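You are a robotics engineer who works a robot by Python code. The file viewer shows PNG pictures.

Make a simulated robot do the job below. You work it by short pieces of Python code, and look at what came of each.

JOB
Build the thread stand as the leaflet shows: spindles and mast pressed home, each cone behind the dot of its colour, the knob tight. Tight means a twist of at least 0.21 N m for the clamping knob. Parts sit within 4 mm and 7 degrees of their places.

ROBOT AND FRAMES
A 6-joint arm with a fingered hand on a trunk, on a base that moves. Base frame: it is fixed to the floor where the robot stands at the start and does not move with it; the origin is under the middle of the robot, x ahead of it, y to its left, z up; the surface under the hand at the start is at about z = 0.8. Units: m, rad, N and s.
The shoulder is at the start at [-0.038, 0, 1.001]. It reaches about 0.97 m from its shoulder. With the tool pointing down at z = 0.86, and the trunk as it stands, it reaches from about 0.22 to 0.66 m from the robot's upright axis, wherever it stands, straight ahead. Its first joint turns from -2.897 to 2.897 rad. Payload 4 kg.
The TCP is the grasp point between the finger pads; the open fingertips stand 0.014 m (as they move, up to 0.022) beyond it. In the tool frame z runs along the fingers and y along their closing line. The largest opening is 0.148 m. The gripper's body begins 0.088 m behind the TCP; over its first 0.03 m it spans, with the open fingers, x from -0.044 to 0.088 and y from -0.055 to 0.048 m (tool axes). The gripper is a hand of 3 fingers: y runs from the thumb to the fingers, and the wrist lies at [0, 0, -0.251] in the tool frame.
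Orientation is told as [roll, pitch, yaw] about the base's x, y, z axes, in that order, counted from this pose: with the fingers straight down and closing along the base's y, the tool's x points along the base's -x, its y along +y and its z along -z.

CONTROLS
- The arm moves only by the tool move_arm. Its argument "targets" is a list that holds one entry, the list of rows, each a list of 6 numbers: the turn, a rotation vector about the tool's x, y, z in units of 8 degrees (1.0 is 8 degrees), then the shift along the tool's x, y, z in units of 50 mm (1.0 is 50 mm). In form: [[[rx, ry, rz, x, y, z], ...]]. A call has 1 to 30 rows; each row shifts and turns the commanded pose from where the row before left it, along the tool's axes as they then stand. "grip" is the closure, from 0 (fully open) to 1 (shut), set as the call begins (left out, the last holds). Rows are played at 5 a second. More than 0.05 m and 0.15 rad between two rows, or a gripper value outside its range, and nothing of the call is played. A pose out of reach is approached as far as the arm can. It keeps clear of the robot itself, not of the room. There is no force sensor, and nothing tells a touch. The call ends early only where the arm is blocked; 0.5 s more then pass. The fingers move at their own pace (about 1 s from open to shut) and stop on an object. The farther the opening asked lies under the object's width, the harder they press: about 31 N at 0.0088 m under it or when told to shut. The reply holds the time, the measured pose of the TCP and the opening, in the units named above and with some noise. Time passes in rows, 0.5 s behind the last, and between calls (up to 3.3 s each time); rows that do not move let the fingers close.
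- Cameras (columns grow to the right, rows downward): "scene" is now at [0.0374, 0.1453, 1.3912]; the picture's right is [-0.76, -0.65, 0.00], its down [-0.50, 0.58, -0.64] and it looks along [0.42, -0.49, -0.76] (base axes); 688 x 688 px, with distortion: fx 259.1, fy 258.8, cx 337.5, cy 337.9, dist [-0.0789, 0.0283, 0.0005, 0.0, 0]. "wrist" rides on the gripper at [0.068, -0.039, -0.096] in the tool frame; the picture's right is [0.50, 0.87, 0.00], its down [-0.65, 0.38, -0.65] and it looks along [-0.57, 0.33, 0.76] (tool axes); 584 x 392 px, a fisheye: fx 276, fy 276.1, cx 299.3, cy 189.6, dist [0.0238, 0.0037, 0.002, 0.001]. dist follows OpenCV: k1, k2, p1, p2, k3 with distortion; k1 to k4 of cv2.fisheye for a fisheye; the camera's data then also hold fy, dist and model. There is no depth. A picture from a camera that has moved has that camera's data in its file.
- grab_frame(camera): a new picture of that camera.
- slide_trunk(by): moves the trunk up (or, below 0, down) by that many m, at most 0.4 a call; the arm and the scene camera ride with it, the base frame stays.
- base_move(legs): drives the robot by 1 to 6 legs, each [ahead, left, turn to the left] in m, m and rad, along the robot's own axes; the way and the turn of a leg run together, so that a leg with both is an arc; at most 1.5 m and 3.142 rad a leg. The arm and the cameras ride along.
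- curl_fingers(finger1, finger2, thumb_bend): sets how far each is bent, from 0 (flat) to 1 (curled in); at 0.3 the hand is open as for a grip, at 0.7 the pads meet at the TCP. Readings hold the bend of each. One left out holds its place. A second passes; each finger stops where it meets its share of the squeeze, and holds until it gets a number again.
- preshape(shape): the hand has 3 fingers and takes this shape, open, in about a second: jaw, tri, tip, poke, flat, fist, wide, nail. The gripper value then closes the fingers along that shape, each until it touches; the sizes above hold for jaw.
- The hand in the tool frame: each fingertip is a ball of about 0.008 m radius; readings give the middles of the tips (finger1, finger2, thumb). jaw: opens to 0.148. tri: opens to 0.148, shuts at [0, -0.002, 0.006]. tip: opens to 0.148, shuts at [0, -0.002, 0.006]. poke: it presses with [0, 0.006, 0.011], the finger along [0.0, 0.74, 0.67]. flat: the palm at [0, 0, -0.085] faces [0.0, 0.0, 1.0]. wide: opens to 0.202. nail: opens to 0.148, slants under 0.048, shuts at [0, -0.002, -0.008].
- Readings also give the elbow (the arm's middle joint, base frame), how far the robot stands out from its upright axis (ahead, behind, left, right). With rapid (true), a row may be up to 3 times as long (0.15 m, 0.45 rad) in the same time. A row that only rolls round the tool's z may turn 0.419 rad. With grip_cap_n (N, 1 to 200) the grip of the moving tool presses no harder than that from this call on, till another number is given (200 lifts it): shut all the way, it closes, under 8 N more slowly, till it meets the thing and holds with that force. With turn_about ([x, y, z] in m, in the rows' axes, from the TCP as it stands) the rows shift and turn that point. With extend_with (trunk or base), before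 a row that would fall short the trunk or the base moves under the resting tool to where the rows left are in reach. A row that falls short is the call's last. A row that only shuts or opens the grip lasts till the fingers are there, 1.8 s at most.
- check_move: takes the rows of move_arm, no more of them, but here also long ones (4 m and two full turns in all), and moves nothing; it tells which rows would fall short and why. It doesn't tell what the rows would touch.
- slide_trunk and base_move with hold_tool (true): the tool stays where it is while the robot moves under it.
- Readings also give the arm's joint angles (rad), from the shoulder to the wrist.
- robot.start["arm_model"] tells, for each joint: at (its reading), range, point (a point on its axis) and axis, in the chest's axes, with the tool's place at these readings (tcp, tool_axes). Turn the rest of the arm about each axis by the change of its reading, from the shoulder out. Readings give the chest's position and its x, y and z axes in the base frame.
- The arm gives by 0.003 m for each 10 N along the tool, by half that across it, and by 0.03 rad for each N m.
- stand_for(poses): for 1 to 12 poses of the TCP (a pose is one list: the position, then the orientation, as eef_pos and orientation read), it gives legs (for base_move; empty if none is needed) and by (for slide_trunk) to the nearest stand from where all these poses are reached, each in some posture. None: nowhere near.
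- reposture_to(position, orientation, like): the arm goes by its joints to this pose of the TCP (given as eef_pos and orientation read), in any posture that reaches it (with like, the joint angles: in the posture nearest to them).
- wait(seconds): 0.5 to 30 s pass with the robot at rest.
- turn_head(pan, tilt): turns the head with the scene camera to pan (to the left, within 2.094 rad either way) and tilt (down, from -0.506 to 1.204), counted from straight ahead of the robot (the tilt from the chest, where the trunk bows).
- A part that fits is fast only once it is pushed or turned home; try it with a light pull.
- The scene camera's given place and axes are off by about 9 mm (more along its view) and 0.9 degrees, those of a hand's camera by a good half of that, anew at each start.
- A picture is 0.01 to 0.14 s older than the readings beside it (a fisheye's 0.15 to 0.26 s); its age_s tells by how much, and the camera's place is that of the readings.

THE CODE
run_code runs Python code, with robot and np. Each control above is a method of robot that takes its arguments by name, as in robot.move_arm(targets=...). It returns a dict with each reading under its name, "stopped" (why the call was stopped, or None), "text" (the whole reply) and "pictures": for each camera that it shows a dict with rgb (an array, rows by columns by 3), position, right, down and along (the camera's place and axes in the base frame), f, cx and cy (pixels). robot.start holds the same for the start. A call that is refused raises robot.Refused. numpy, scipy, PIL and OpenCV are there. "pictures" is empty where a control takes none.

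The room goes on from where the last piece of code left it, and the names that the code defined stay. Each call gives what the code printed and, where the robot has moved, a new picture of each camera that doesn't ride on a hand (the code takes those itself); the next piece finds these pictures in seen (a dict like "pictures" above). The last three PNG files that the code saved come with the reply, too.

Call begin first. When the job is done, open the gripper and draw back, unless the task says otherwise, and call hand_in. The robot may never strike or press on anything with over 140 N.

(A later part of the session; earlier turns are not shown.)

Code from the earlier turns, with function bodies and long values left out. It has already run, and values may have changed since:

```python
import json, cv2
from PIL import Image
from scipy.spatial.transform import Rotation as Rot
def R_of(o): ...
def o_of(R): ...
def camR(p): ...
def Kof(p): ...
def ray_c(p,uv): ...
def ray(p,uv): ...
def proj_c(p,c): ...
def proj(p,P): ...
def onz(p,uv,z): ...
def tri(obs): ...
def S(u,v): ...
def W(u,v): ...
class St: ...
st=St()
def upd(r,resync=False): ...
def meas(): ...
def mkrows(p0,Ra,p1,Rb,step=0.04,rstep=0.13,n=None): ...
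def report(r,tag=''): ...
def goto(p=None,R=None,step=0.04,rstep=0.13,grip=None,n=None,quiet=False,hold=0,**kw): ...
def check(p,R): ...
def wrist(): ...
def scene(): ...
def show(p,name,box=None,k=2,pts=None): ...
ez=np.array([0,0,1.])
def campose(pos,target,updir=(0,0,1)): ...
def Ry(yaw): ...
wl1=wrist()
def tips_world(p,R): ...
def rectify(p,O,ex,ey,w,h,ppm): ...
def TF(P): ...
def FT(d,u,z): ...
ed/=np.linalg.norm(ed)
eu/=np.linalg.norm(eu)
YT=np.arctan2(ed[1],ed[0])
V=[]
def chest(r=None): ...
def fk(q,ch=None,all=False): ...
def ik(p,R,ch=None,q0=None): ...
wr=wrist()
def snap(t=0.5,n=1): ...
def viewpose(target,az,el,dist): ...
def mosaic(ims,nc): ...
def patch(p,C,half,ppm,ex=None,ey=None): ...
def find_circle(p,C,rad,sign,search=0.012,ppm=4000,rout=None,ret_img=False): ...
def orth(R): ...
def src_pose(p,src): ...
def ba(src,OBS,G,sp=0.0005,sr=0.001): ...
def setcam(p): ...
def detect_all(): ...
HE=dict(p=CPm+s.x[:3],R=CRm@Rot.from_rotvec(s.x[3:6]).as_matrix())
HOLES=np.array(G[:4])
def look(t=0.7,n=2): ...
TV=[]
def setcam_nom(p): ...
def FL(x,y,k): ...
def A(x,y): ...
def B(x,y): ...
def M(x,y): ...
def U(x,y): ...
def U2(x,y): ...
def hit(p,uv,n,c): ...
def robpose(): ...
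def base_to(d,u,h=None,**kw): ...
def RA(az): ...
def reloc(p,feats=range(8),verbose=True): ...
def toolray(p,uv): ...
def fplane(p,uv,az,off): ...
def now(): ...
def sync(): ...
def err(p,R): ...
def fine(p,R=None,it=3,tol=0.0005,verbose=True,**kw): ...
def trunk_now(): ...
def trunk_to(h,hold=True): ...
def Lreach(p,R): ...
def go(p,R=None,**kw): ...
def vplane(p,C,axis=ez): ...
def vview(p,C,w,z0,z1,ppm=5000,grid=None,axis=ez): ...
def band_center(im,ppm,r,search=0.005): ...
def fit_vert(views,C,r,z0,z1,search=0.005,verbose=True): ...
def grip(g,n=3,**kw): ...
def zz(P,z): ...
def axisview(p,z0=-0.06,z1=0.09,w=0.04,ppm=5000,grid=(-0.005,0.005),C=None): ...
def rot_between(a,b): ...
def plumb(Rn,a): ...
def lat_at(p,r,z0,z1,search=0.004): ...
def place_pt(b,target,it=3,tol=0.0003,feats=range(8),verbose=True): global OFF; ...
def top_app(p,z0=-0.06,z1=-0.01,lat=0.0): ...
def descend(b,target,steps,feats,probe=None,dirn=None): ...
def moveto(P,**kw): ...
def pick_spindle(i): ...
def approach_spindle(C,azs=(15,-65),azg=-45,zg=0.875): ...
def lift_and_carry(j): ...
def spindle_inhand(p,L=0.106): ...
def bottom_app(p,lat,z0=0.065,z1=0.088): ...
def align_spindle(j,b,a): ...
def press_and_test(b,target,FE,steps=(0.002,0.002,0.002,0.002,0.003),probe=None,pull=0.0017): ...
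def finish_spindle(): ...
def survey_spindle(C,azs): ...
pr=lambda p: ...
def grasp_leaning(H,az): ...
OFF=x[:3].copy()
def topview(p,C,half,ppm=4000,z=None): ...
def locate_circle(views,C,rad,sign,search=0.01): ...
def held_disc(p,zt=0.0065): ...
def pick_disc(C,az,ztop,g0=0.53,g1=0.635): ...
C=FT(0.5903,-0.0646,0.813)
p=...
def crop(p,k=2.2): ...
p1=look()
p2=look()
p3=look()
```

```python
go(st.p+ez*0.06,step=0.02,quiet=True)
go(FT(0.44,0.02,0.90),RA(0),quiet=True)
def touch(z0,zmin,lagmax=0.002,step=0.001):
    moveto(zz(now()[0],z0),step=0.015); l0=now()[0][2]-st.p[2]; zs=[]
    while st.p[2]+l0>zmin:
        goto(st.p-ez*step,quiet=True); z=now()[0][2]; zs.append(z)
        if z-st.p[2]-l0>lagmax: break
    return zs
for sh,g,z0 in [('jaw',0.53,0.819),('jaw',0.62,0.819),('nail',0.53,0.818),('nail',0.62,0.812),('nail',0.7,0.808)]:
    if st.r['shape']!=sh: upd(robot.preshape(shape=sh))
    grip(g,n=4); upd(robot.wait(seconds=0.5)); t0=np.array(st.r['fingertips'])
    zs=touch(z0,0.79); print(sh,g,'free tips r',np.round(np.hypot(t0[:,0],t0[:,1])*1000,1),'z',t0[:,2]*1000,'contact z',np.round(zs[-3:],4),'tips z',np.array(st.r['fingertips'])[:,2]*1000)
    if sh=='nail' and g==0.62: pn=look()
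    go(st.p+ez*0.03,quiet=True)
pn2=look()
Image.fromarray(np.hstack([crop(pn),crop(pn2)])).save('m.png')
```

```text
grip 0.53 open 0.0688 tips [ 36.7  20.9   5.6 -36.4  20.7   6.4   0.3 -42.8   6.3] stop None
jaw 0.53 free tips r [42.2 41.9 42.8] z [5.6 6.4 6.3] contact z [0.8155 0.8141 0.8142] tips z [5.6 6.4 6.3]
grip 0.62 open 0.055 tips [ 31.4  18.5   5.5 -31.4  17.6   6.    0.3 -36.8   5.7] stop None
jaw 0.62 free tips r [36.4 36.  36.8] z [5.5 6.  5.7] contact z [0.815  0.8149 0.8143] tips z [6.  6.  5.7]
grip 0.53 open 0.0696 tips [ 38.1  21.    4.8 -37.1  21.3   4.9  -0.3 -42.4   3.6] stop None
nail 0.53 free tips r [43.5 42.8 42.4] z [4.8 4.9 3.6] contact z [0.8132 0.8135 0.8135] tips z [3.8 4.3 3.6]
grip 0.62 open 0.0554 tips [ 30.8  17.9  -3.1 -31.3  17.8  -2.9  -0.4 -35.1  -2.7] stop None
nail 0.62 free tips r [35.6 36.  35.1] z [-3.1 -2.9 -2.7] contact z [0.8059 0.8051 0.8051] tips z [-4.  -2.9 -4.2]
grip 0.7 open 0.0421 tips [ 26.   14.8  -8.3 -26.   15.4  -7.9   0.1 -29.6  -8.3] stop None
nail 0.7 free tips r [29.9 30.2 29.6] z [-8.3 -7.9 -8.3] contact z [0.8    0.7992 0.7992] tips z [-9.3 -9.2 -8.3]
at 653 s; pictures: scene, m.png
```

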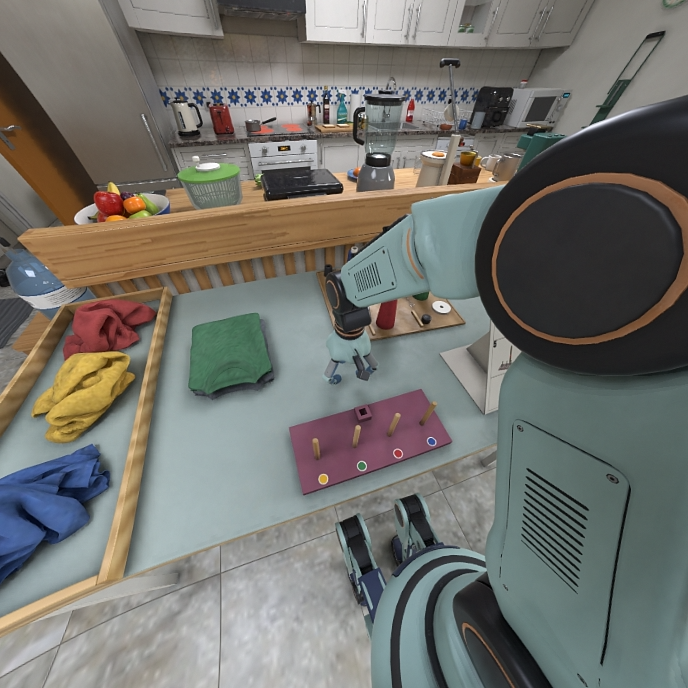

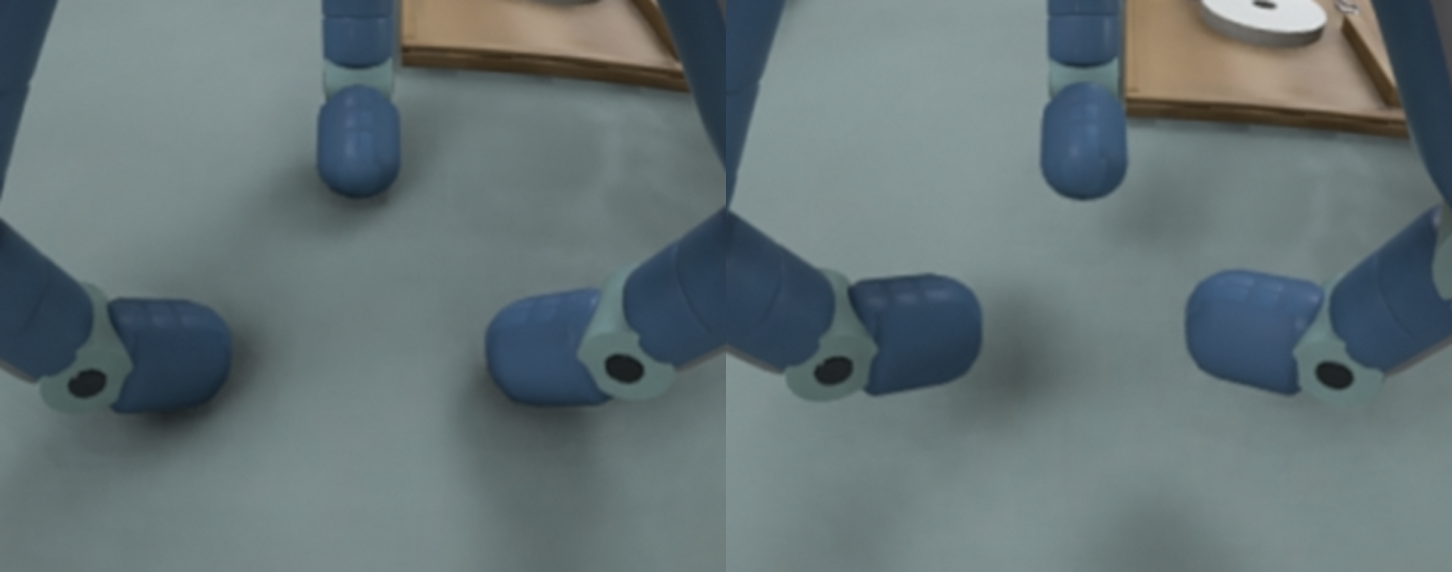

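```python
upd(robot.preshape(shape='jaw')); grip(0.45,n=2)
go(FT(0.45,0.0,0.94),RA(0),quiet=True)
DV=[]
for d_,u_,z_,az in [(0.60,-0.04,0.92,0),(0.61,-0.04,0.92,-90)]:
    go(FT(d_,u_,z_),RA(az),quiet=True); DV.append(look())
Dn=locate_circle(DV,FT(0.611,-0.055,0.814),0.029,1,search=0.015)
Image.fromarray(np.hstack([topview(p,Dn,0.08,z=0.81) for p in DV])).save('t.png')
```

```text
grip 0.45 open 0.0811 tips [ 42.1  23.7   6.  -42.6  24.    5.7  -0.4 -49.3   6. ] stop None
   [ 0.6205 -0.0631  0.814 ] 0.029 81 0.11
   [ 0.6205 -0.0619  0.814 ] 0.029 87 0.1
 -> [ 0.6209 -0.063   0.8126] [array([ 0.3, -0.3]), array([0.3, 0.4])]
at 663 s; pictures: scene, t.png
```

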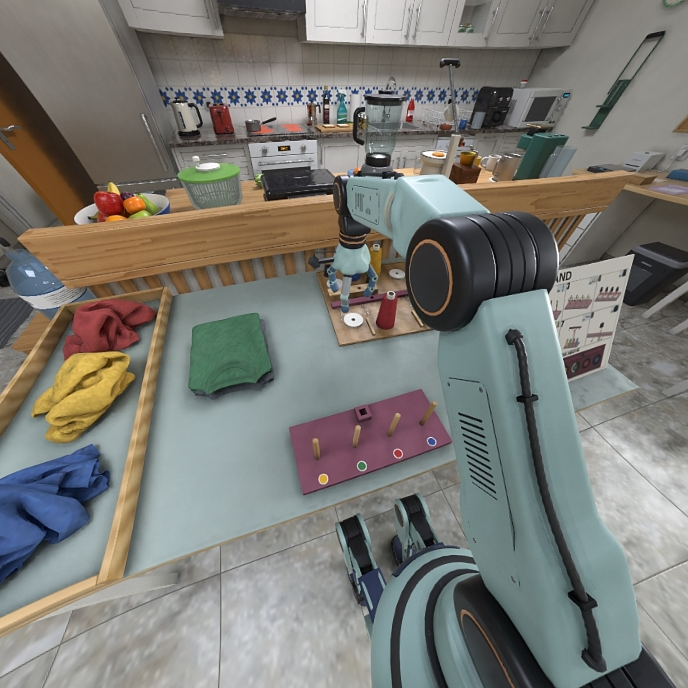

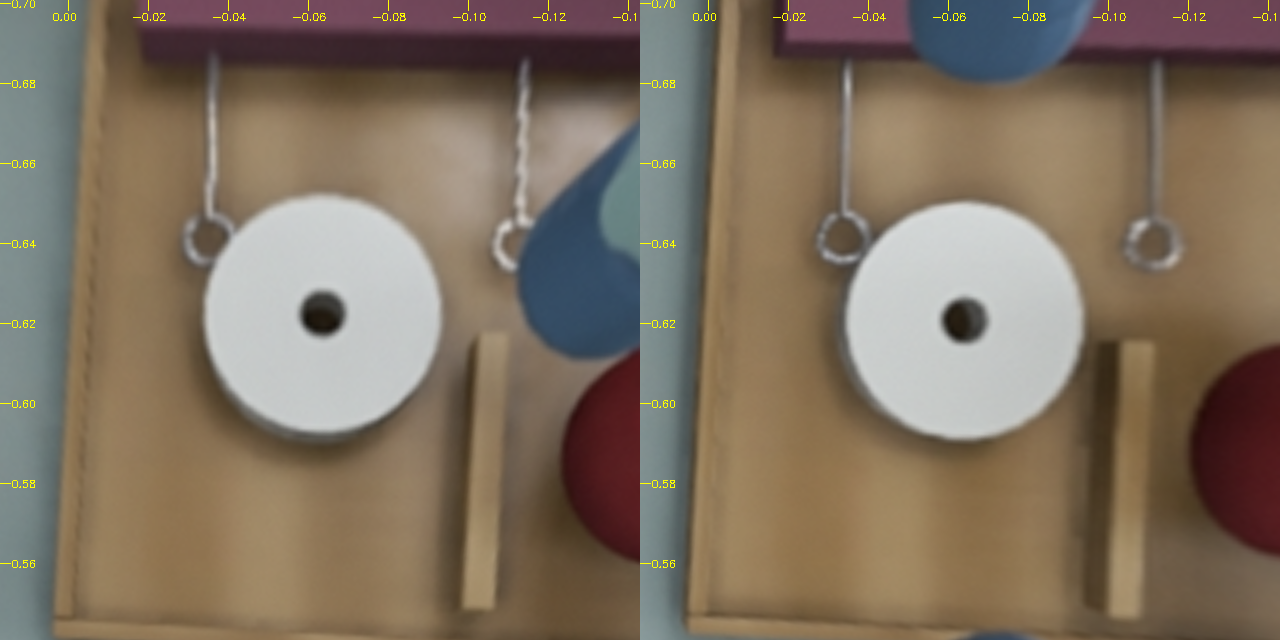

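```python
C=FT(0.6205,-0.0625,0.814)
go(st.p,RA(-28),quiet=True); grip(0.54,n=2)
moveto(zz(C,0.85),step=0.025); fine(zz(C,0.85),it=1)
moveto(zz(C,0.827),step=0.01); fine(zz(C,0.827),it=1)
moveto(zz(C,0.8208),step=0.003); p0=look(); print(TF(p0['fp']),st.p[2],held_disc(p0)[2]*1000)
ps=[p0]
r=upd(robot.move_arm(targets=[[[0.]*6]*8],grip=1.0,grip_cap_n=5)); print(r['opening'],r['fingertips'],r['bend'])
ps.append(look()); print(ps[-1]['fp'][2],st.r['opening'],st.r['fingertips'])
go(st.p+ez*0.004,step=0.002,quiet=True); ps.append(look()); print(ps[-1]['fp'][2],st.r['opening'],st.r['fingertips'])
Image.fromarray(mosaic([crop(p) for p in ps],2)).save('m.png')
```

```text
grip 0.54 open 0.0674 tips [ 36.3  20.8   6.4 -35.7  21.3   5.8  -0.5 -42.1   6.2] stop None
fine it 0 err [-0.64  0.94  0.73] [-0.0012 -0.0003  0.0013]
fine it 0 err [-0.46  0.5   0.38] [-0.0014 -0.0003 -0.0013]
[ 0.6211 -0.0616  0.8217] 0.8222894550109083 [ 0.2971 -0.8562  6.5   ]
0.0514 [[0.0305, 0.0165, 0.0052], [-0.029, 0.0171, 0.0059], [0.0003, -0.032, 0.0064]] [0.56, 0.56, 0.57]
0.8209696634730221 0.0514 [[0.0305, 0.0165, 0.0052], [-0.029, 0.0171, 0.0059], [0.0003, -0.032, 0.0064]]
0.824195878987133 0.0514 [[0.0305, 0.0165, 0.0052], [-0.03, 0.0178, 0.0061], [0.0003, -0.032, 0.0064]]
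at 676 s; pictures: scene, m.png
```

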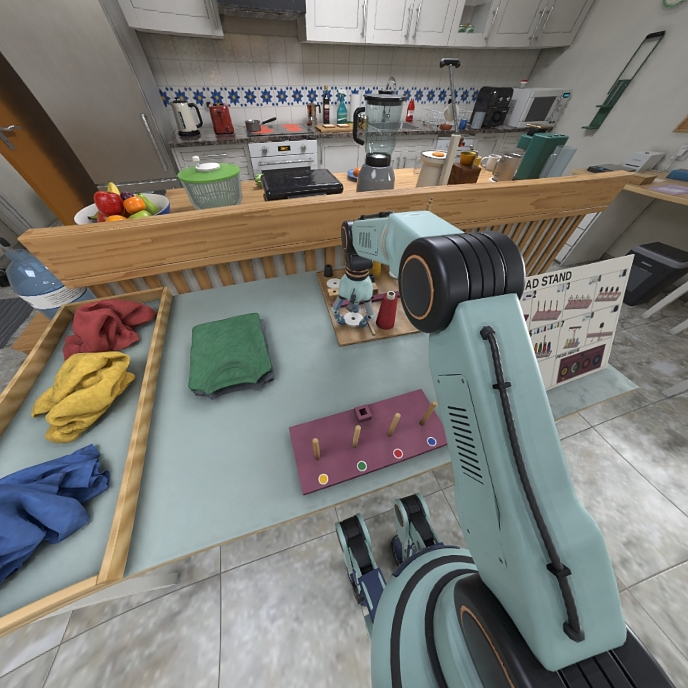

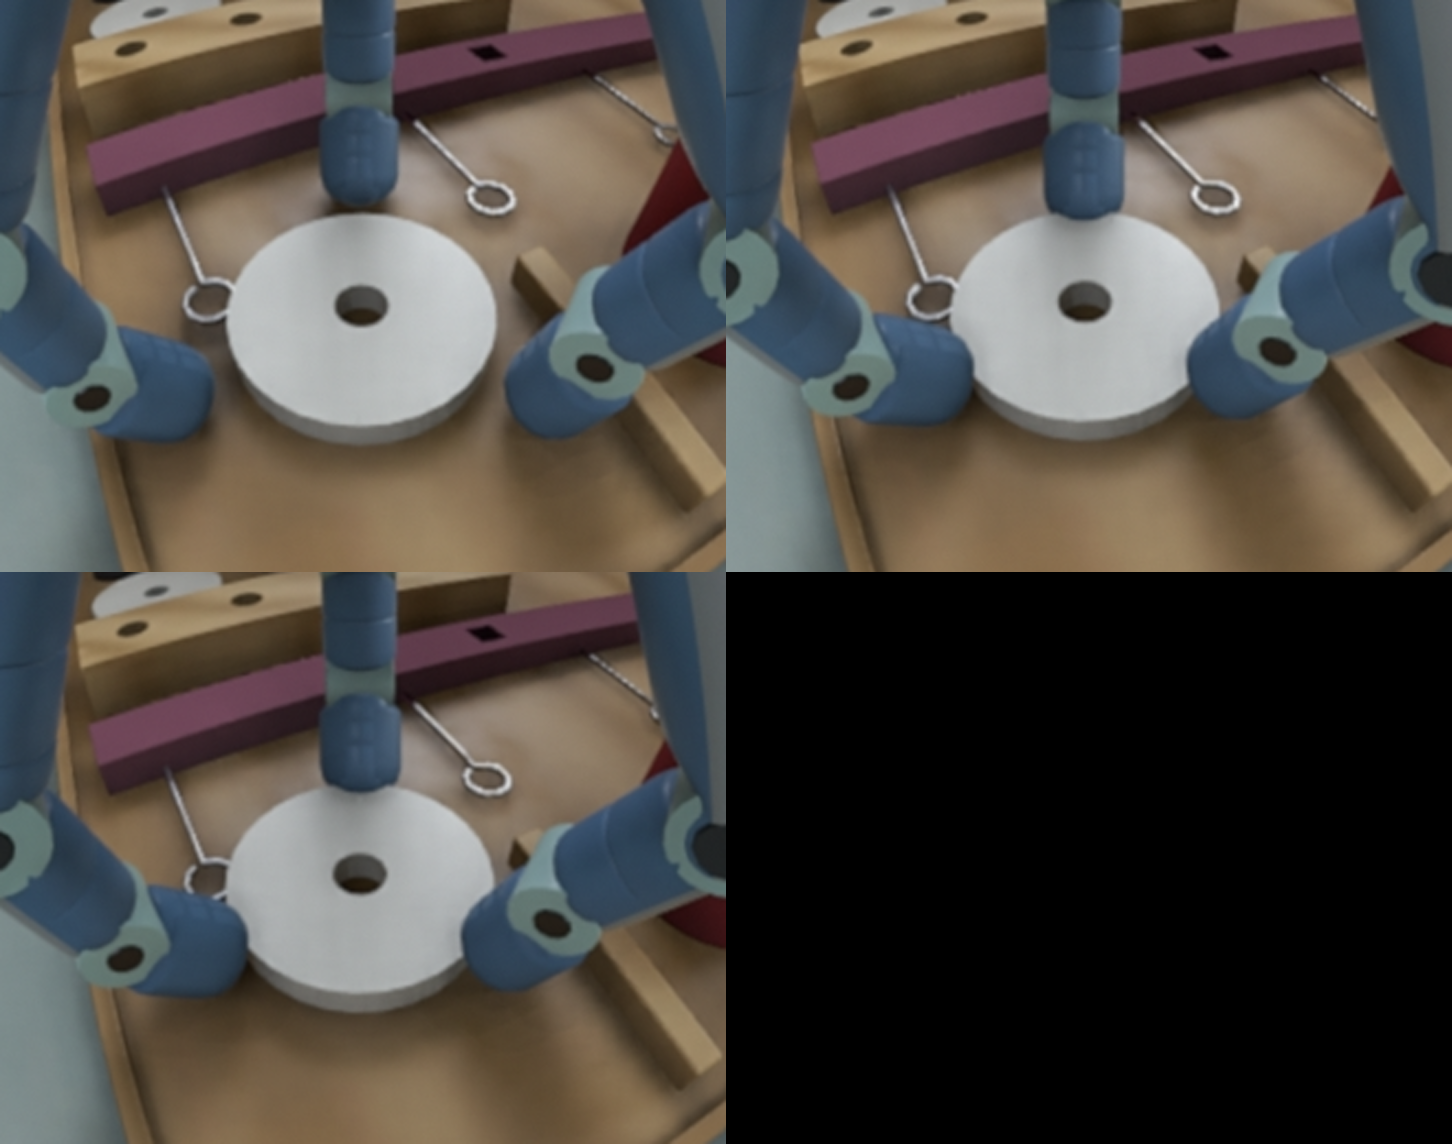

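```python
def disc_pose(p,verbose=True):
    """fit the plane height (tool z) and centre of the held disc from its rim"""
    zt=0.0075
    for i in range(2):
        c,h,c2,o,q=held_disc(p,zt)
        zt=HE['p'][2]+(zt-HE['p'][2])*0.029/o['r']
    if verbose: print('zt',round(zt*1000,2),'hole',np.round(c*1000,2),round(h['r']*1000,2),'rim',np.round(c2*1000,2),round(o['r']*1000,2),round(o['rms']*1000,2),'uv',h['uv'])
    return c
disc_pose(ps[0]); disc_pose(ps[1]); disc_pose(ps[2])
go(st.p+ez*0.02,step=0.005,quiet=True); p=look(); disc_pose(p)
p=look(3.0); disc_pose(p); print(st.r['opening'],st.r['fingertips'])
Image.fromarray(crop(p,3)).save('m.png')
```

```text
zt 7.66 hole [-0.55 -0.37  7.66] 5.66 rim [-0.52 -0.38  7.66] 29.0 0.06 uv [299.1646 182.7652]
zt 7.49 hole [-1.13  0.62  7.49] 5.67 rim [-1.09  0.61  7.49] 29.0 0.49 uv [300.3691 184.6246]
zt 7.75 hole [-1.35  0.48  7.75] 5.67 rim [-1.27  0.5   7.75] 29.0 0.44 uv [299.8889 184.4902]
zt 7.7 hole [-1.15  0.19  7.7 ] 5.74 rim [-1.21  0.39  7.7 ] 29.0 0.51 uv [299.5695 184.0255]
zt 7.66 hole [-0.82  0.34  7.66] 5.73 rim [-0.95  0.44  7.66] 29.0 0.5 uv [300.1855 183.7365]
0.0514 [[0.0303, 0.0175, 0.0063], [-0.0279, 0.0175, 0.0057], [0.0003, -0.032, 0.0064]]
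at 680 s; pictures: scene, m.png
```

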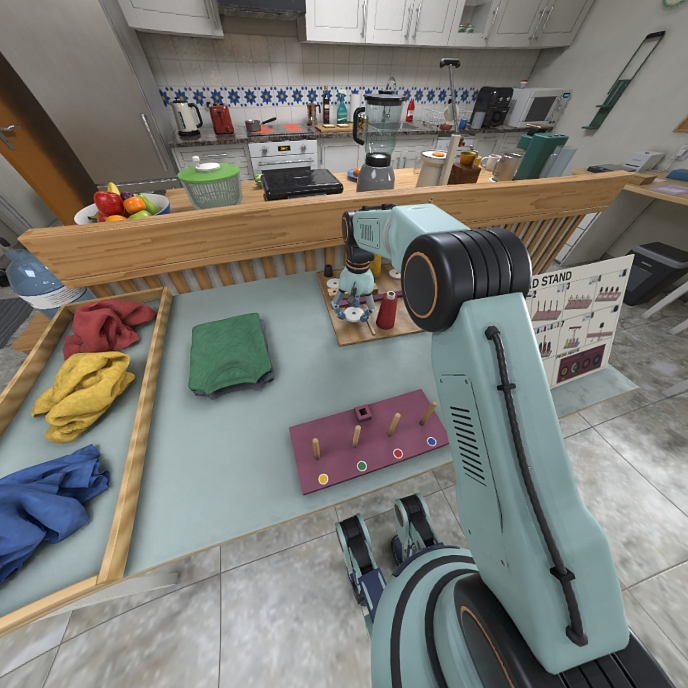

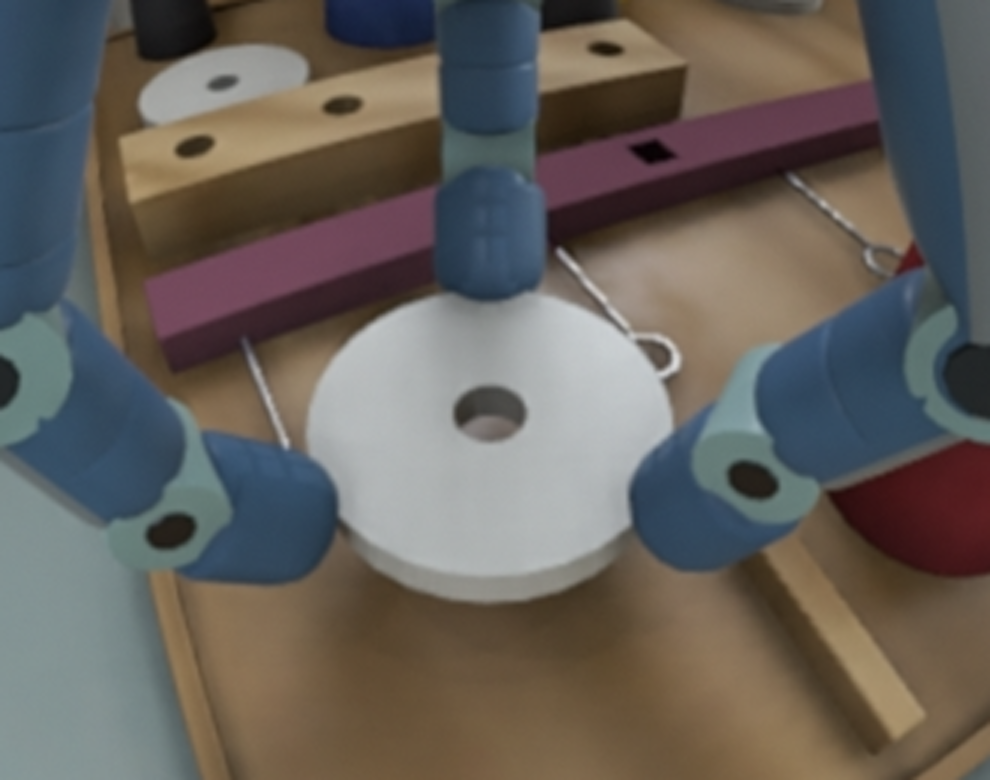

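```python
FE=[4,5,6,7]; ZS=0.094
def disc_b(p):
    c=disc_pose(p); return c+ez*0.008
def over_spindle(j,bfun,gap=0.003,az=0):
    global OFF
    T=HOLES[j]+ez*ZS
    b=bfun(look()); Rn=RA(az)
    go(zz(T+OFF-Rn@b,max(st.p[2],T[2]+b[2]+0.03)),Rn,quiet=True)
    go(T+OFF+ez*0.012-Rn@b,Rn,step=0.015,quiet=True)
    p=look(); b=bfun(p)
    p,e=place_pt(b,T+ez*0.006,it=1,feats=FE,tol=0.0005)
    p,e=place_pt(b,T+ez*gap,it=2,feats=FE,tol=0.0005)
    return b,p
go(st.p+ez*0.05,step=0.02,quiet=True); go(FT(0.55,-0.03,0.96),step=0.025,quiet=True)
go(FT(0.40,0.08,0.97),RA(0),step=0.03,quiet=True)
j=0
b,p=over_spindle(j,disc_b)
ps=descend(b,HOLES[j]+ez*ZS,[0.002,0.002,0.002,0.003,0.004],FE,lambda p:np.round(disc_pose(p,False)*1000,1))
Image.fromarray(mosaic([crop(x,1.6) for x in [p]+ps],3)).save('m.png')
```

```text
zt 8.52 hole [-1.37  0.84  8.51] 5.73 rim [-1.63  0.69  8.51] 29.0 0.48 uv [300.5025 183.7844]
zt 8.69 hole [-1.44  0.73  8.7 ] 5.74 rim [-1.6   0.65  8.7 ] 29.0 0.48 uv [300.2285 183.5325]
 err d,u,z [ 1.1  -1.29  5.31] OFF [ 0.97  0.95 -0.37] True
 err d,u,z [0.03 0.06 0.16] OFF [1.88 0.63 0.15] True
 err d,u,z [0.04 0.06 3.16] OFF [1.86 0.64 0.15] True
 err d,u,z [ 0.38  0.08 -0.01] OFF [1.07 0.58 0.15] True
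cmd z 0.929 lag mm [ 1.1 -1.  -0.8] tip [-0.9  0.4  1. ] eefz 0.9281 tips z [0.0046, 0.0063, 0.0064] [-1.8  0.7  8.9] 
cmd z 0.927 lag mm [ 1.7 -0.8 -0.8] tip [ 0.3 -0.  -0.8] eefz 0.9265 tips z [0.0046, 0.0063, 0.0064] [-1.8  0.7  8.9] 
cmd z 0.925 lag mm [ 2.1 -0.7 -0.7] tip [-0.1 -0.  -2.8] eefz 0.9245 tips z [0.0046, 0.0063, 0.0064] [-1.8  0.7  8.9] 
cmd z 0.922 lag mm [ 1.7 -0.9 -1.8] tip [ 0.2  0.1 -6.8] eefz 0.9203 tips z [0.0047, 0.0067, 0.0064] [-1.7  0.7  9. ] 
cmd z 0.918 lag mm [ 1.6 -0.5 -1. ] tip [ 0.3  0.2 -9.8] eefz 0.9176 tips z [0.0047, 0.0067, 0.0064] [-1.8  0.8  9. ]
at 698 s; pictures: scene, m.png
```

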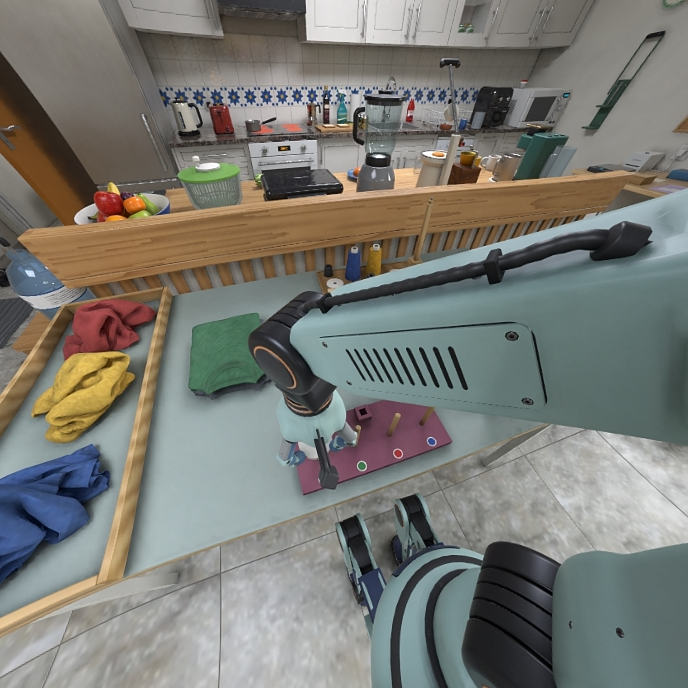

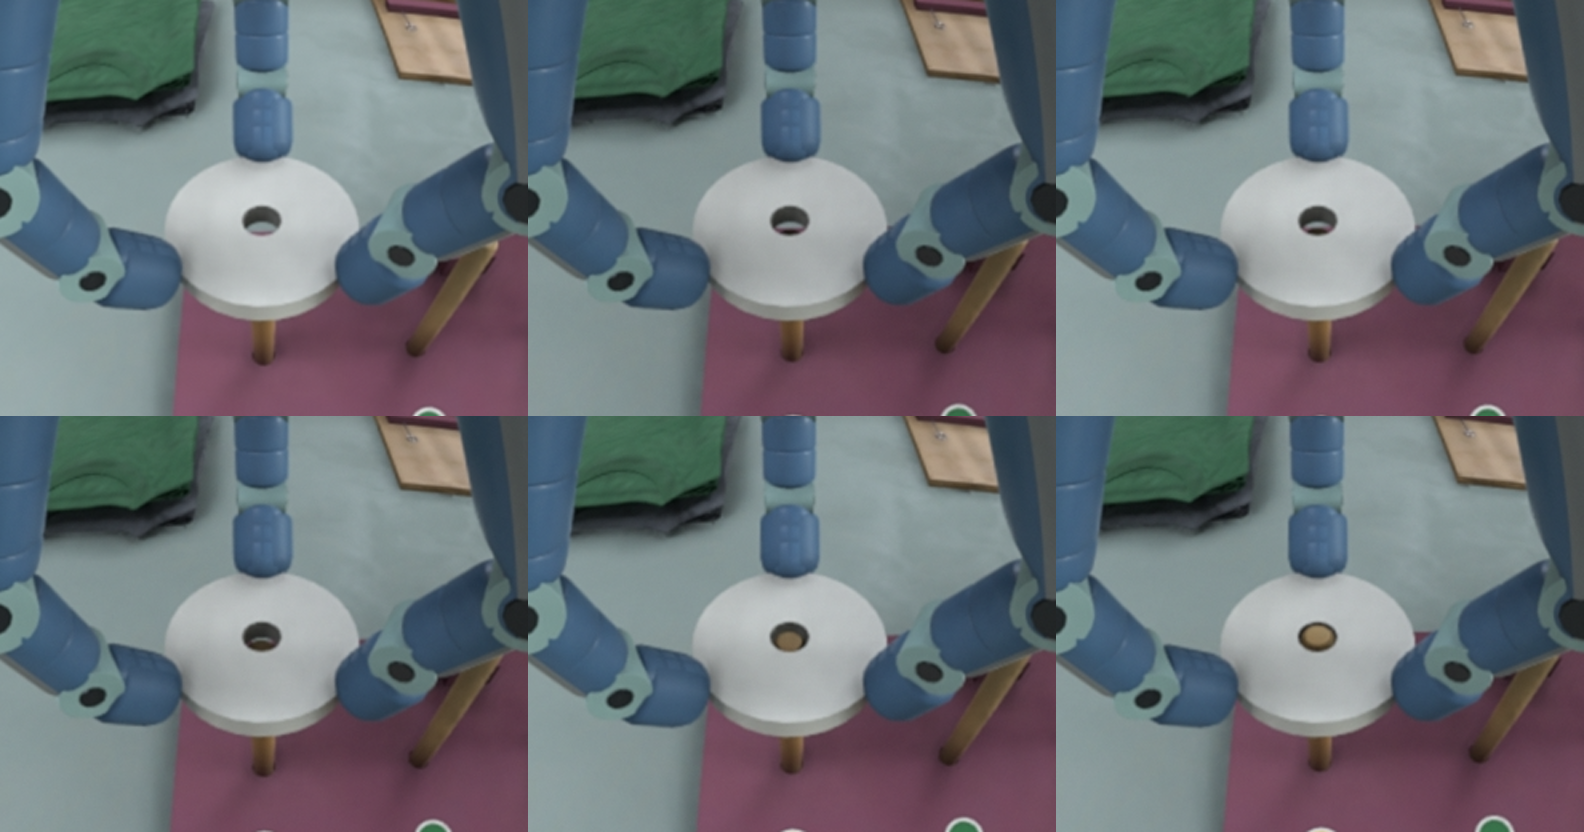

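```python
def slide_down(j,b,zrel,nst=3,step=0.006):
    """lower the tool point b along spindle j to zrel above the plate"""
    global OFF
    for k in range(nst,0,-1):
        p=look(0.5,1); x=reloc(p,FE,verbose=False)
        if x is not None: OFF=x[:3].copy()
        e=p['fp']+p['fR']@b-(HOLES[j]+OFF+ez*zrel); print('  e',np.round(TF(e)*1000,1),x is not None)
        go(st.p-np.r_[0.6*e[:2],e[2]/k],step=step,quiet=True)
    p=look(0.5,1); x=reloc(p,FE,verbose=False)
    if x is not None: OFF=x[:3].copy()
    e=p['fp']+p['fR']@b-(HOLES[j]+OFF+ez*zrel); print('  end e',np.round(TF(e)*1000,1),'lag',np.round(TF(p['fp']-st.p)*1000,1),x is not None)
    return p
p=slide_down(j,b,0.001)
grip(0.54,n=4,grip_cap_n=200); p2=look()
go(st.p+ez*0.11,step=0.02,quiet=True); p3=look()
Image.fromarray(mosaic([crop(x,1.6) for x in (p,p2,p3)],3)).save('m.png')
```

```text
e [ 0.3  0.2 83.2] True
  e [-0.5  0.  55.6] True
  e [-0.1  0.3 27.4] True
  end e [ 0.5 -1.6  3.2] lag [ 2.3 -2.3  2.1] True
grip 0.54 open 0.0681 tips [ 37.   21.4   6.1 -37.   20.3   5.6  -0.1 -42.    5.8] stop None
at 708 s; pictures: scene, m.png
```

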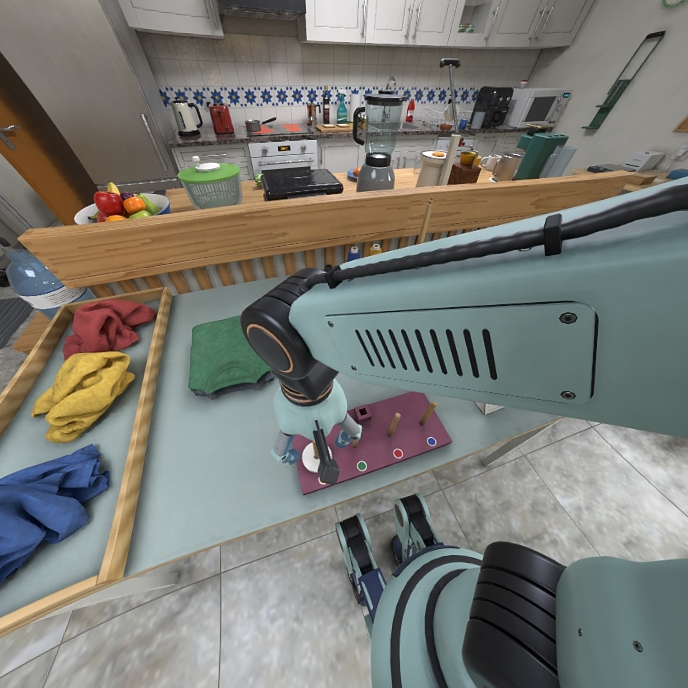

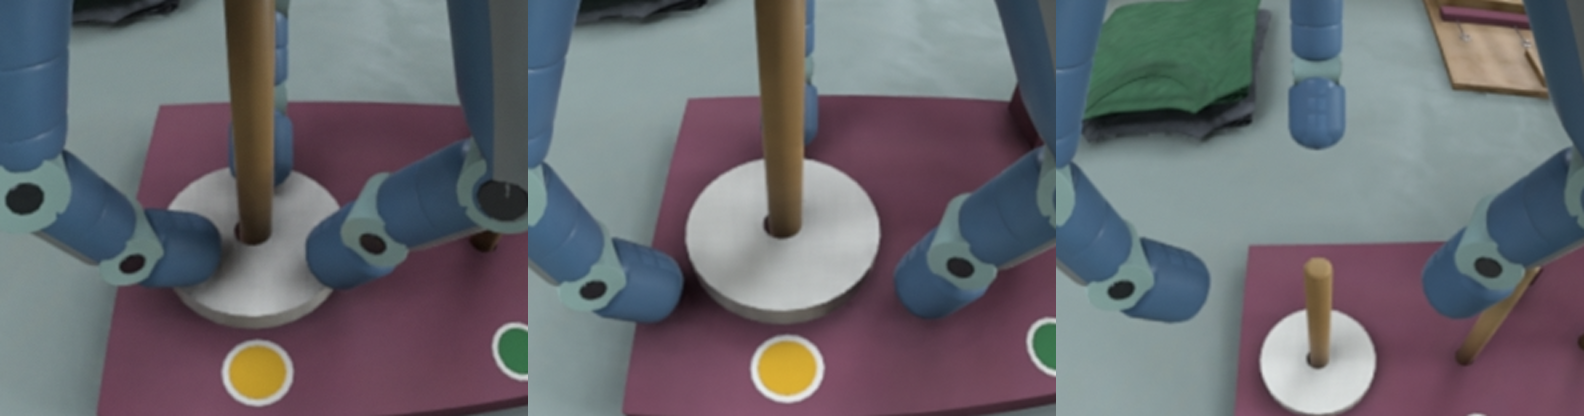

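```python
LTL,e=tri([(V[0],FL(872,805,2.5)),(wl1,FL(341,407,2)),(wr,FL(1345,322,2.5))]); print(TF(LTL),e)
LBL,e=tri([(wl1,FL(344,776,2)),(wr,FL(992,662,2.5))]); print(TF(LBL),e)
nL=np.cross(LTL-LBL,eu); nL/=np.linalg.norm(nL)
LTR=hit(wl1,[FL(851,405,2)],nL,nL@LTL)[0]; print(TF(LTR))
# railing: top edge and its face, from two views
for nm,pa_,pb_ in [('top',(V[0],FL(800,168,2.5)),(wl1,FL(600,324,2))),('band bottom',(V[0],FL(800,326,2.5)),(TV[2],FL(500,748-588,1.5)))]:
    n1=np.cross(ray(*pa_)[0],eu); X=hit(pb_[0],[pb_[1]],n1,n1@pa_[0]['position'])[0]; print(nm,TF(X))
LP=np.array([LBL+(LTL-LBL)*s_+(LTR-LTL)*t_ for s_ in np.linspace(0,1,16) for t_ in np.linspace(0,1,22)])
def segdist(P,a,b):
    t=np.clip((P-a)@(b-a)/((b-a)@(b-a)),0,1); return np.linalg.norm(P-(a+t[:,None]*(b-a)),axis=1).min()
def chest_at(d,u,h,head=None):
    hs=[-0.1,-0.05,0,0.08,0.16]; x=np.interp(h,hs,[-0.05,-0.0613,-0.0663,-0.0625,-0.0384]); z=np.interp(h,hs,[0.906,0.9557,1.0061,1.0826,1.1647]); pt=np.interp(h,hs,[0.235,0.2175,0.1975,0.1673,0.0806])
    Rz=Rot.from_euler('z',YT if head is None else head).as_matrix()
    return FT(d,u,z)+Rz@np.array([x-0.0018,-0.0017,0]),Rz@Rot.from_euler('y',pt).as_matrix()
def armclear(p,R,ch=None):
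    q,e=ik(p,R,ch,q0=[0,0.4,0,1.2,0,1.4,-1.0]); _,_,js=fk(q,ch,all=True)
    c=min(segdist(LP,js[1],js[3])-0.06,segdist(LP,js[3],js[3]+1e-4)-0.085,segdist(LP,js[3],js[5])-0.055,segdist(LP,js[5],p-R[:,2]*0.04)-0.065,segdist(LP,p+R@HE['p'],p-R[:,2]*0.12)-0.025)
    return 'L %.3f e %.4f clear %.3f'%(np.linalg.norm(js[5]-js[1]),e,c),np.round(q,2)
for stand in [(0.02,-0.03,-0.03),(0.06,-0.03,0.0),(0.11,-0.06,-0.03),(0.13,-0.03,-0.06)]:
    print(stand)
    for nm,P in [('NR',FT(0.597,-0.356,0.82)),('FL',FT(0.808,-0.062,0.82)),('FR',FT(0.805,-0.296,0.82))]:
        print('  ',nm,armclear(P,RA(-30),chest_at(*stand)))
```

```text
[ 0.3986 -0.2541  1.0669] [array([ 0.2, -0.9]), array([ 0.6, -0.8]), array([-1.6,  0.4])]
[ 0.2477 -0.2598  0.8083] [array([-0. , -0.1]), array([-0.1,  0.1])]
[ 0.3994 -0.6722  1.0682]
top [ 0.9719 -0.4928  1.0438]
band bottom [ 0.7753 -0.1655  0.9922]
(0.02, -0.03, -0.03)
   NR ('L 0.701 e 0.0000 clear -0.023', array([ 0.51,  0.9 ,  0.  ,  0.72,  0.1 ,  1.34, -1.05]))
   FL ('L 0.724 e 0.0665 clear 0.125', array([ 0.04,  1.14,  0.  ,  0.21,  0.01,  1.32, -0.56]))
   FR ('L 0.724 e 0.0903 clear 0.027', array([ 0.33,  1.16,  0.  ,  0.21,  0.07,  1.22, -0.84]))
(0.06, -0.03, 0.0)
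   NR ('L 0.664 e 0.0000 clear 0.020', array([ 0.53,  0.8 ,  0.  ,  1.03,  0.11,  1.14, -1.09]))
   FL ('L 0.724 e 0.0414 clear 0.124', array([ 0.04,  1.18,  0.  ,  0.21,  0.01,  1.39, -0.56]))
   FR ('L 0.724 e 0.0663 clear 0.018', array([ 0.34,  1.2 ,  0.  ,  0.21,  0.07,  1.29, -0.86]))
(0.11, -0.06, -0.03)
   NR ('L 0.608 e 0.0000 clear 0.044', array([ 0.54,  0.57,  0.  ,  1.36,  0.12,  1.03, -1.12]))
   FL ('L 0.724 e 0.0104 clear 0.118', array([ 0.  ,  1.12,  0.  ,  0.21,  0.  ,  1.56, -0.52]))
   FR ('L 0.724 e 0.0312 clear 0.009', array([ 0.33,  1.14,  0.  ,  0.21,  0.07,  1.47, -0.84]))
(0.13, -0.03, -0.06)
   NR ('L 0.609 e 0.0000 clear 0.038', array([ 0.62,  0.52,  0.  ,  1.35,  0.14,  1.09, -1.2 ]))
   FL ('L 0.722 e 0.0000 clear 0.135', array([ 0.05,  1.  ,  0.  ,  0.35,  0.01,  1.57, -0.57]))
   FR ('L 0.724 e 0.0261 clear 0.033', array([ 0.38,  1.09,  0.  ,  0.21,  0.08,  1.54, -0.89]))
at 708 s; pictures: none, as the robot has not moved
```

```python
print('leaflet foot corner',TF(onz(V[0],[FL(790,852,2.5)],0.802)),TF(onz(V[1],[FL(1025,967,2.5),FL(1440,825,2.5)],0.802)))
print('cloth',TF(onz(V[0],[FL(308,545,2.5),FL(245,750,2.5)],0.81)))
parts={'NR':(0.597,-0.356,0.82),'FL':(0.808,-0.062,0.82),'FR':(0.805,-0.296,0.82),'hFL':(0.872,-0.056,0.84),'hR1':(0.789,-0.381,0.84),'hR2':(0.733,-0.375,0.84),'yellow':(0.837,-0.213,0.92),'green':(0.676,-0.322,0.92)}
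stands=[(0.125,0.0,-0.05),(0.125,-0.06,-0.05),(0.10,0.0,0.0),(0.10,-0.06,0.0),(0.10,0.05,0.0),(0.06,-0.05,0.1)]
for sh in [(0,0),(-0.07,0.06),(-0.07,0.12)]:
    print('shift',sh)
    for nm,(d_,u_,z_) in parts.items():
        print('  %-6s'%nm,' | '.join(armclear(FT(d_+sh[0],u_+sh[1],z_),RA(-30),chest_at(*s_))[0].replace('clear','c').replace('e 0.0000 ','') for s_ in stands))
```

```text
leaflet foot corner [[ 0.4405 -0.2547  0.802 ]] [[ 0.4397 -0.2533  0.802 ]
 [ 0.4467 -0.6245  0.802 ]]
cloth [[0.7006 0.1964 0.81  ]
 [0.4858 0.1847 0.81  ]]
shift (0, 0)
  NR     L 0.629 c 0.034 | L 0.598 c 0.043 | L 0.646 c 0.037 | L 0.615 c 0.049 | L 0.675 c 0.025 | L 0.643 c 0.062
  FL     L 0.724 e 0.0034 c 0.151 | L 0.724 e 0.0019 c 0.125 | L 0.724 e 0.0177 c 0.142 | L 0.724 e 0.0162 c 0.113 | L 0.724 e 0.0212 c 0.167 | L 0.724 e 0.0333 c 0.113
  FR     L 0.724 e 0.0360 c 0.042 | L 0.724 e 0.0232 c 0.018 | L 0.724 e 0.0492 c 0.033 | L 0.724 e 0.0367 c 0.002 | L 0.724 e 0.0615 c 0.062 | L 0.724 e 0.0551 c 0.006
  hFL    L 0.724 e 0.0446 c 0.155 | L 0.724 e 0.0435 c 0.126 | L 0.724 e 0.0584 c 0.147 | L 0.724 e 0.0573 c 0.115 | L 0.724 e 0.0614 c 0.173 | L 0.724 e 0.0734 c 0.117
  hR1    L 0.724 e 0.0517 c 0.002 | L 0.724 e 0.0353 c -0.022 | L 0.724 e 0.0634 c -0.005 | L 0.724 e 0.0473 c -0.039 | L 0.724 e 0.0786 c 0.028 | L 0.724 e 0.0641 c -0.023
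  hR2    L 0.724 e 0.0200 c -0.009 | L 0.724 e 0.0025 c -0.031 | L 0.724 e 0.0310 c -0.014 | L 0.724 e 0.0141 c -0.048 | L 0.724 e 0.0468 c 0.019 | L 0.724 e 0.0303 c -0.027
  yellow L 0.724 e 0.0518 c 0.074 | L 0.724 e 0.0433 c 0.044 | L 0.724 e 0.0612 c 0.072 | L 0.724 e 0.0529 c 0.040 | L 0.724 e 0.0701 c 0.101 | L 0.724 e 0.0629 c 0.059
  green  L 0.703 c 0.051 | L 0.677 c 0.065 | L 0.714 c 0.045 | L 0.689 c 0.070 | L 0.724 e 0.0086 c 0.033 | L 0.703 c 0.090
shift (-0.07, 0.06)
  NR     L 0.540 c 0.029 | L 0.509 c 0.029 | L 0.555 c 0.032 | L 0.526 c 0.034 | L 0.583 c 0.031 | L 0.553 c 0.045
  FL     L 0.658 c 0.184 | L 0.661 c 0.151 | L 0.680 c 0.184 | L 0.683 c 0.153 | L 0.682 c 0.208 | L 0.709 c 0.160
  FR     L 0.696 c 0.066 | L 0.678 c 0.050 | L 0.717 c 0.052 | L 0.699 c 0.041 | L 0.724 e 0.0066 c 0.074 | L 0.724 e 0.0024 c 0.024
  hFL    L 0.724 e 0.0005 c 0.181 | L 0.724 e 0.0023 c 0.153 | L 0.724 e 0.0139 c 0.174 | L 0.724 e 0.0157 c 0.144 | L 0.724 e 0.0147 c 0.198 | L 0.724 e 0.0304 c 0.146
  hR1    L 0.718 c 0.011 | L 0.694 c 0.008 | L 0.724 e 0.0079 c 0.005 | L 0.713 c -0.007 | L 0.724 e 0.0223 c 0.035 | L 0.724 e 0.0090 c -0.012
  hR2    L 0.667 c 0.059 | L 0.641 c 0.060 | L 0.684 c 0.055 | L 0.659 c 0.062 | L 0.709 c 0.046 | L 0.684 c 0.071
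  yellow L 0.724 e 0.0020 c 0.094 | L 0.717 c 0.073 | L 0.724 e 0.0111 c 0.093 | L 0.724 e 0.0049 c 0.064 | L 0.724 e 0.0185 c 0.118 | L 0.724 e 0.0137 c 0.081
  green  L 0.618 c 0.115 | L 0.595 c 0.113 | L 0.627 c 0.120 | L 0.605 c 0.121 | L 0.650 c 0.119 | L 0.616 c 0.125
shift (-0.07, 0.12)
  NR     L 0.509 c 0.048 | L 0.485 c 0.044 | L 0.526 c 0.050 | L 0.502 c 0.046 | L 0.550 c 0.052 | L 0.529 c 0.054
  FL     L 0.661 c 0.208 | L 0.669 c 0.173 | L 0.683 c 0.209 | L 0.691 c 0.176 | L 0.680 c 0.236 | L 0.716 c 0.184
  FR     L 0.678 c 0.104 | L 0.665 c 0.082 | L 0.699 c 0.095 | L 0.687 c 0.077 | L 0.714 c 0.109 | L 0.715 c 0.072
  hFL    L 0.724 e 0.0023 c 0.211 | L 0.724 e 0.0073 c 0.176 | L 0.724 e 0.0157 c 0.203 | L 0.724 e 0.0204 c 0.173 | L 0.724 e 0.0140 c 0.228 | L 0.724 e 0.0345 c 0.175
  hR1    L 0.694 c 0.060 | L 0.674 c 0.051 | L 0.713 c 0.047 | L 0.693 c 0.044 | L 0.724 e 0.0052 c 0.059 | L 0.719 c 0.034
  hR2    L 0.641 c 0.092 | L 0.620 c 0.085 | L 0.659 c 0.091 | L 0.638 c 0.088 | L 0.680 c 0.093 | L 0.664 c 0.099
  yellow L 0.717 c 0.130 | L 0.712 c 0.104 | L 0.724 e 0.0049 c 0.123 | L 0.724 e 0.0017 c 0.095 | L 0.724 e 0.0098 c 0.148 | L 0.724 e 0.0101 c 0.109
  green  L 0.595 c 0.140 | L 0.578 c 0.133 | L 0.605 c 0.144 | L 0.588 c 0.140 | L 0.623 c 0.147 | L 0.598 c 0.148
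at 708 s; pictures: none, as the robot has not moved
```

```python
TRAY0=dict(h1=FT(0.7336,-0.0392,0.824),h4=FT(0.7295,-0.166,0.824))
LP0=LP.copy()
LP=np.vstack([LP0]+[HOLES[k]+ez*z_ for k in range(4) for z_ in (0.094,0.06)])
go(FT(0.40,0.03,1.0),RA(0),quiet=True)
base_to(0.11,-0.04)
grip(0.4,n=1)
RV=[]
for d_,u_,z_,az in [(0.70,-0.125,0.93,10),(0.72,-0.11,0.92,-60)]:
    go(FT(d_-0.03,u_+0.03,0.98),RA(az),quiet=True) if not RV else None
    go(FT(d_,u_,z_),RA(az),quiet=True); RV.append(look())
RH=[locate_circle(RV,FT(0.749-0.0022*k,-0.042-0.042*k,0.825),0.0057,-1,search=0.006) for k in range(4)]
Image.fromarray(np.hstack([topview(p,FT(0.745,-0.11,0.825),0.11,ppm=3000) for p in RV])).save('t.png')
```

```text
base (array([ 0.1108, -0.0402]), -0.403) stop None t 711.2 tcp [0.4949 0.014  1.0019]
grip 0.4 open 0.0888 tips [ 45.1  25.8   4.8 -45.3  25.9   6.1  -0.8 -52.1   6.1] stop None
   [ 0.7494 -0.0423  0.825 ] 0.0054 62 0.05
   [ 0.7497 -0.043   0.825 ] 0.0056 89 0.04
 -> [ 0.7491 -0.0428  0.8259] [array([-0.2,  0.3]), array([-0.2, -0.4])]
   [ 0.747  -0.0844  0.825 ] 0.0054 60 0.06
   [ 0.7473 -0.0854  0.825 ] 0.0056 78 0.04
 -> [ 0.7465 -0.0849  0.8263] [array([-0.2,  0.3]), array([-0.2, -0.4])]
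   [ 0.7447 -0.1266  0.825 ] 0.0055 63 0.05
   [ 0.7449 -0.1277  0.825 ] 0.0056 72 0.06
 -> [ 0.744  -0.1268  0.8266] [array([-0.2,  0.3]), array([-0.2, -0.4])]
   [ 0.7423 -0.1687  0.825 ] 0.0055 64 0.05
   [ 0.7425 -0.1701  0.825 ] 0.0055 62 0.07
 -> [ 0.7415 -0.1686  0.8268] [array([-0.2,  0.4]), array([-0.2, -0.4])]
at 720 s; pictures: scene, t.png
```

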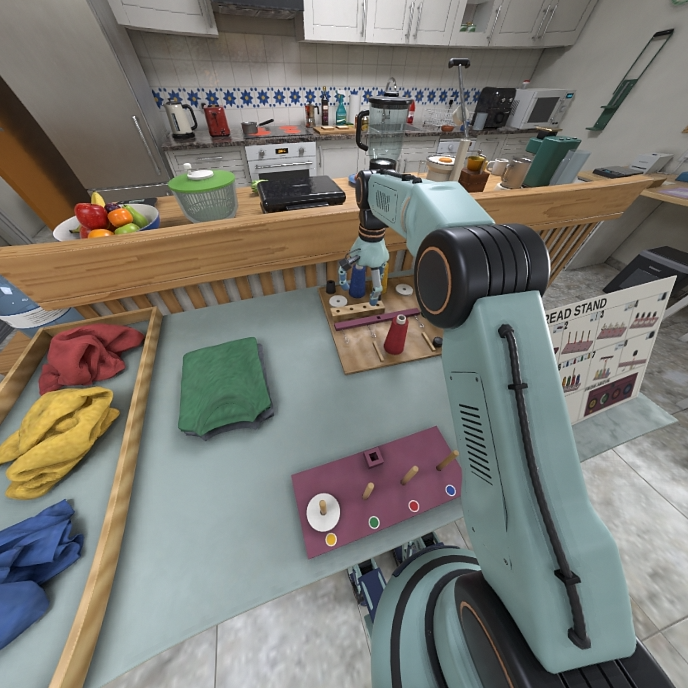

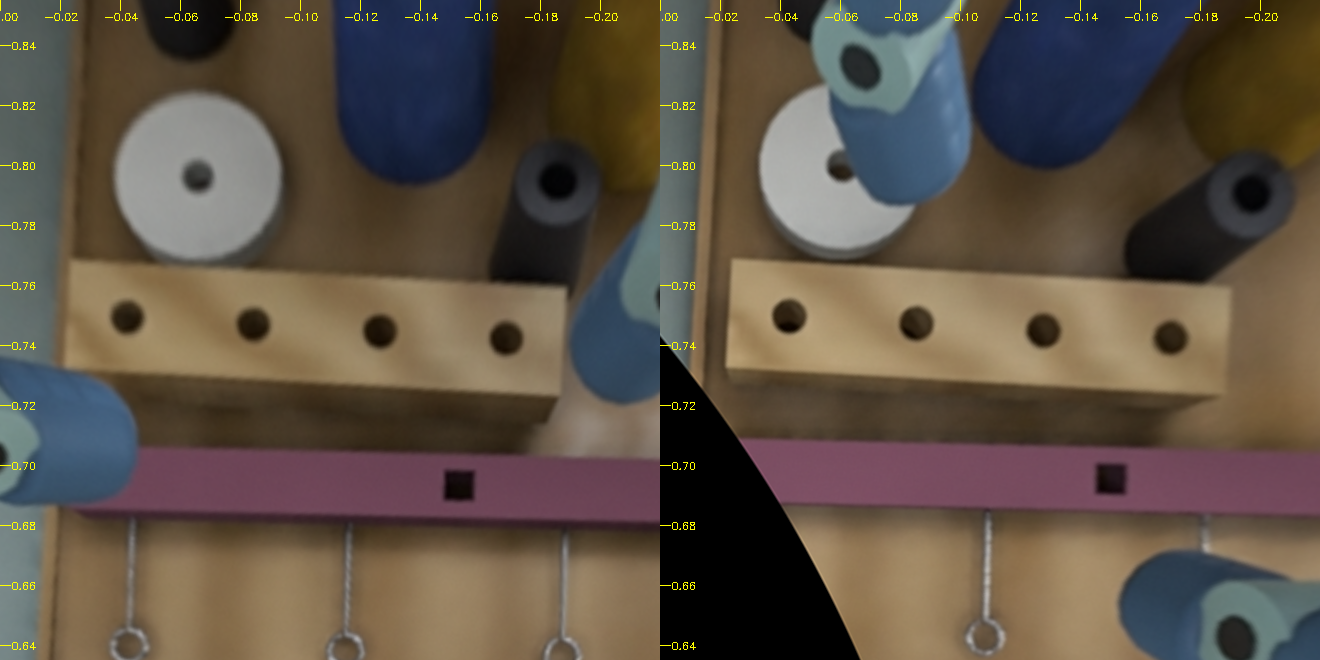

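```python
def tray_hold(h1,h4):
    ax=h1-h4; ax[2]=0; w=np.linalg.norm(ax); ax/=w; n=np.cross(ax,ez); rho=w/2/np.sin(np.radians(60))
    az=np.degrees(np.arctan2(n@eu,n@ed))-60
    g=(0.0822-rho)/0.076
    P=(h1+h4)/2-n*rho/2
    go(st.p,RA(az),quiet=True); grip(g,n=3)
    t=np.array(st.r['fingertips']); print('az',az,'g',g,'span',t[0,0]-t[1,0],w)
    moveto(zz(P,0.87),step=0.025); fine(zz(P,0.87),it=1)
    moveto(zz(P,0.845),step=0.01); fine(zz(P,0.845),it=2)
    zs=touch(0.842,0.83,lagmax=0.0035,step=0.0015); print(np.round(zs,4),st.p[2])
    return az
azr=tray_hold(RH[0].copy(),RH[3].copy())
p0=look()
go(st.p+FT(-0.008,0.018,0),step=0.003); p1=look()
Image.fromarray(np.vstack([cv2.resize(x['rgb'][::-1,::-1],None,fx=1.6,fy=1.6,interpolation=cv2.INTER_CUBIC) for x in (p0,p1)])).save('m.png')
```

```text
grip 0.12457151114472254 open 0.1299 tips [ 62.8  36.4   6.3 -63.4  35.7   6.2  -0.6 -71.6   6.1] stop None
az -63.455098734843155 g 0.12457151114472254 span 0.12619999999999998 0.1259764982098115
fine it 0 err [ 0.62 -0.8   0.84] [-0.0015  0.001   0.0002]
fine it 1 err [-0.73  0.02 -0.98] [-0.0012  0.0041  0.0011]
[0.8421 0.8411 0.8403 0.8398 0.8394 0.8378 0.8383] 0.8319069576106113
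 t 731.3 pos [ 0.6156 -0.3554  0.8365] ori [ 0.019  0.009 -2.034] err mm [ 1.6 -4.6  4.6] rot [-0.    -0.021 -0.006] open 0.1323 stop None
at 732 s; pictures: scene, m.png
```

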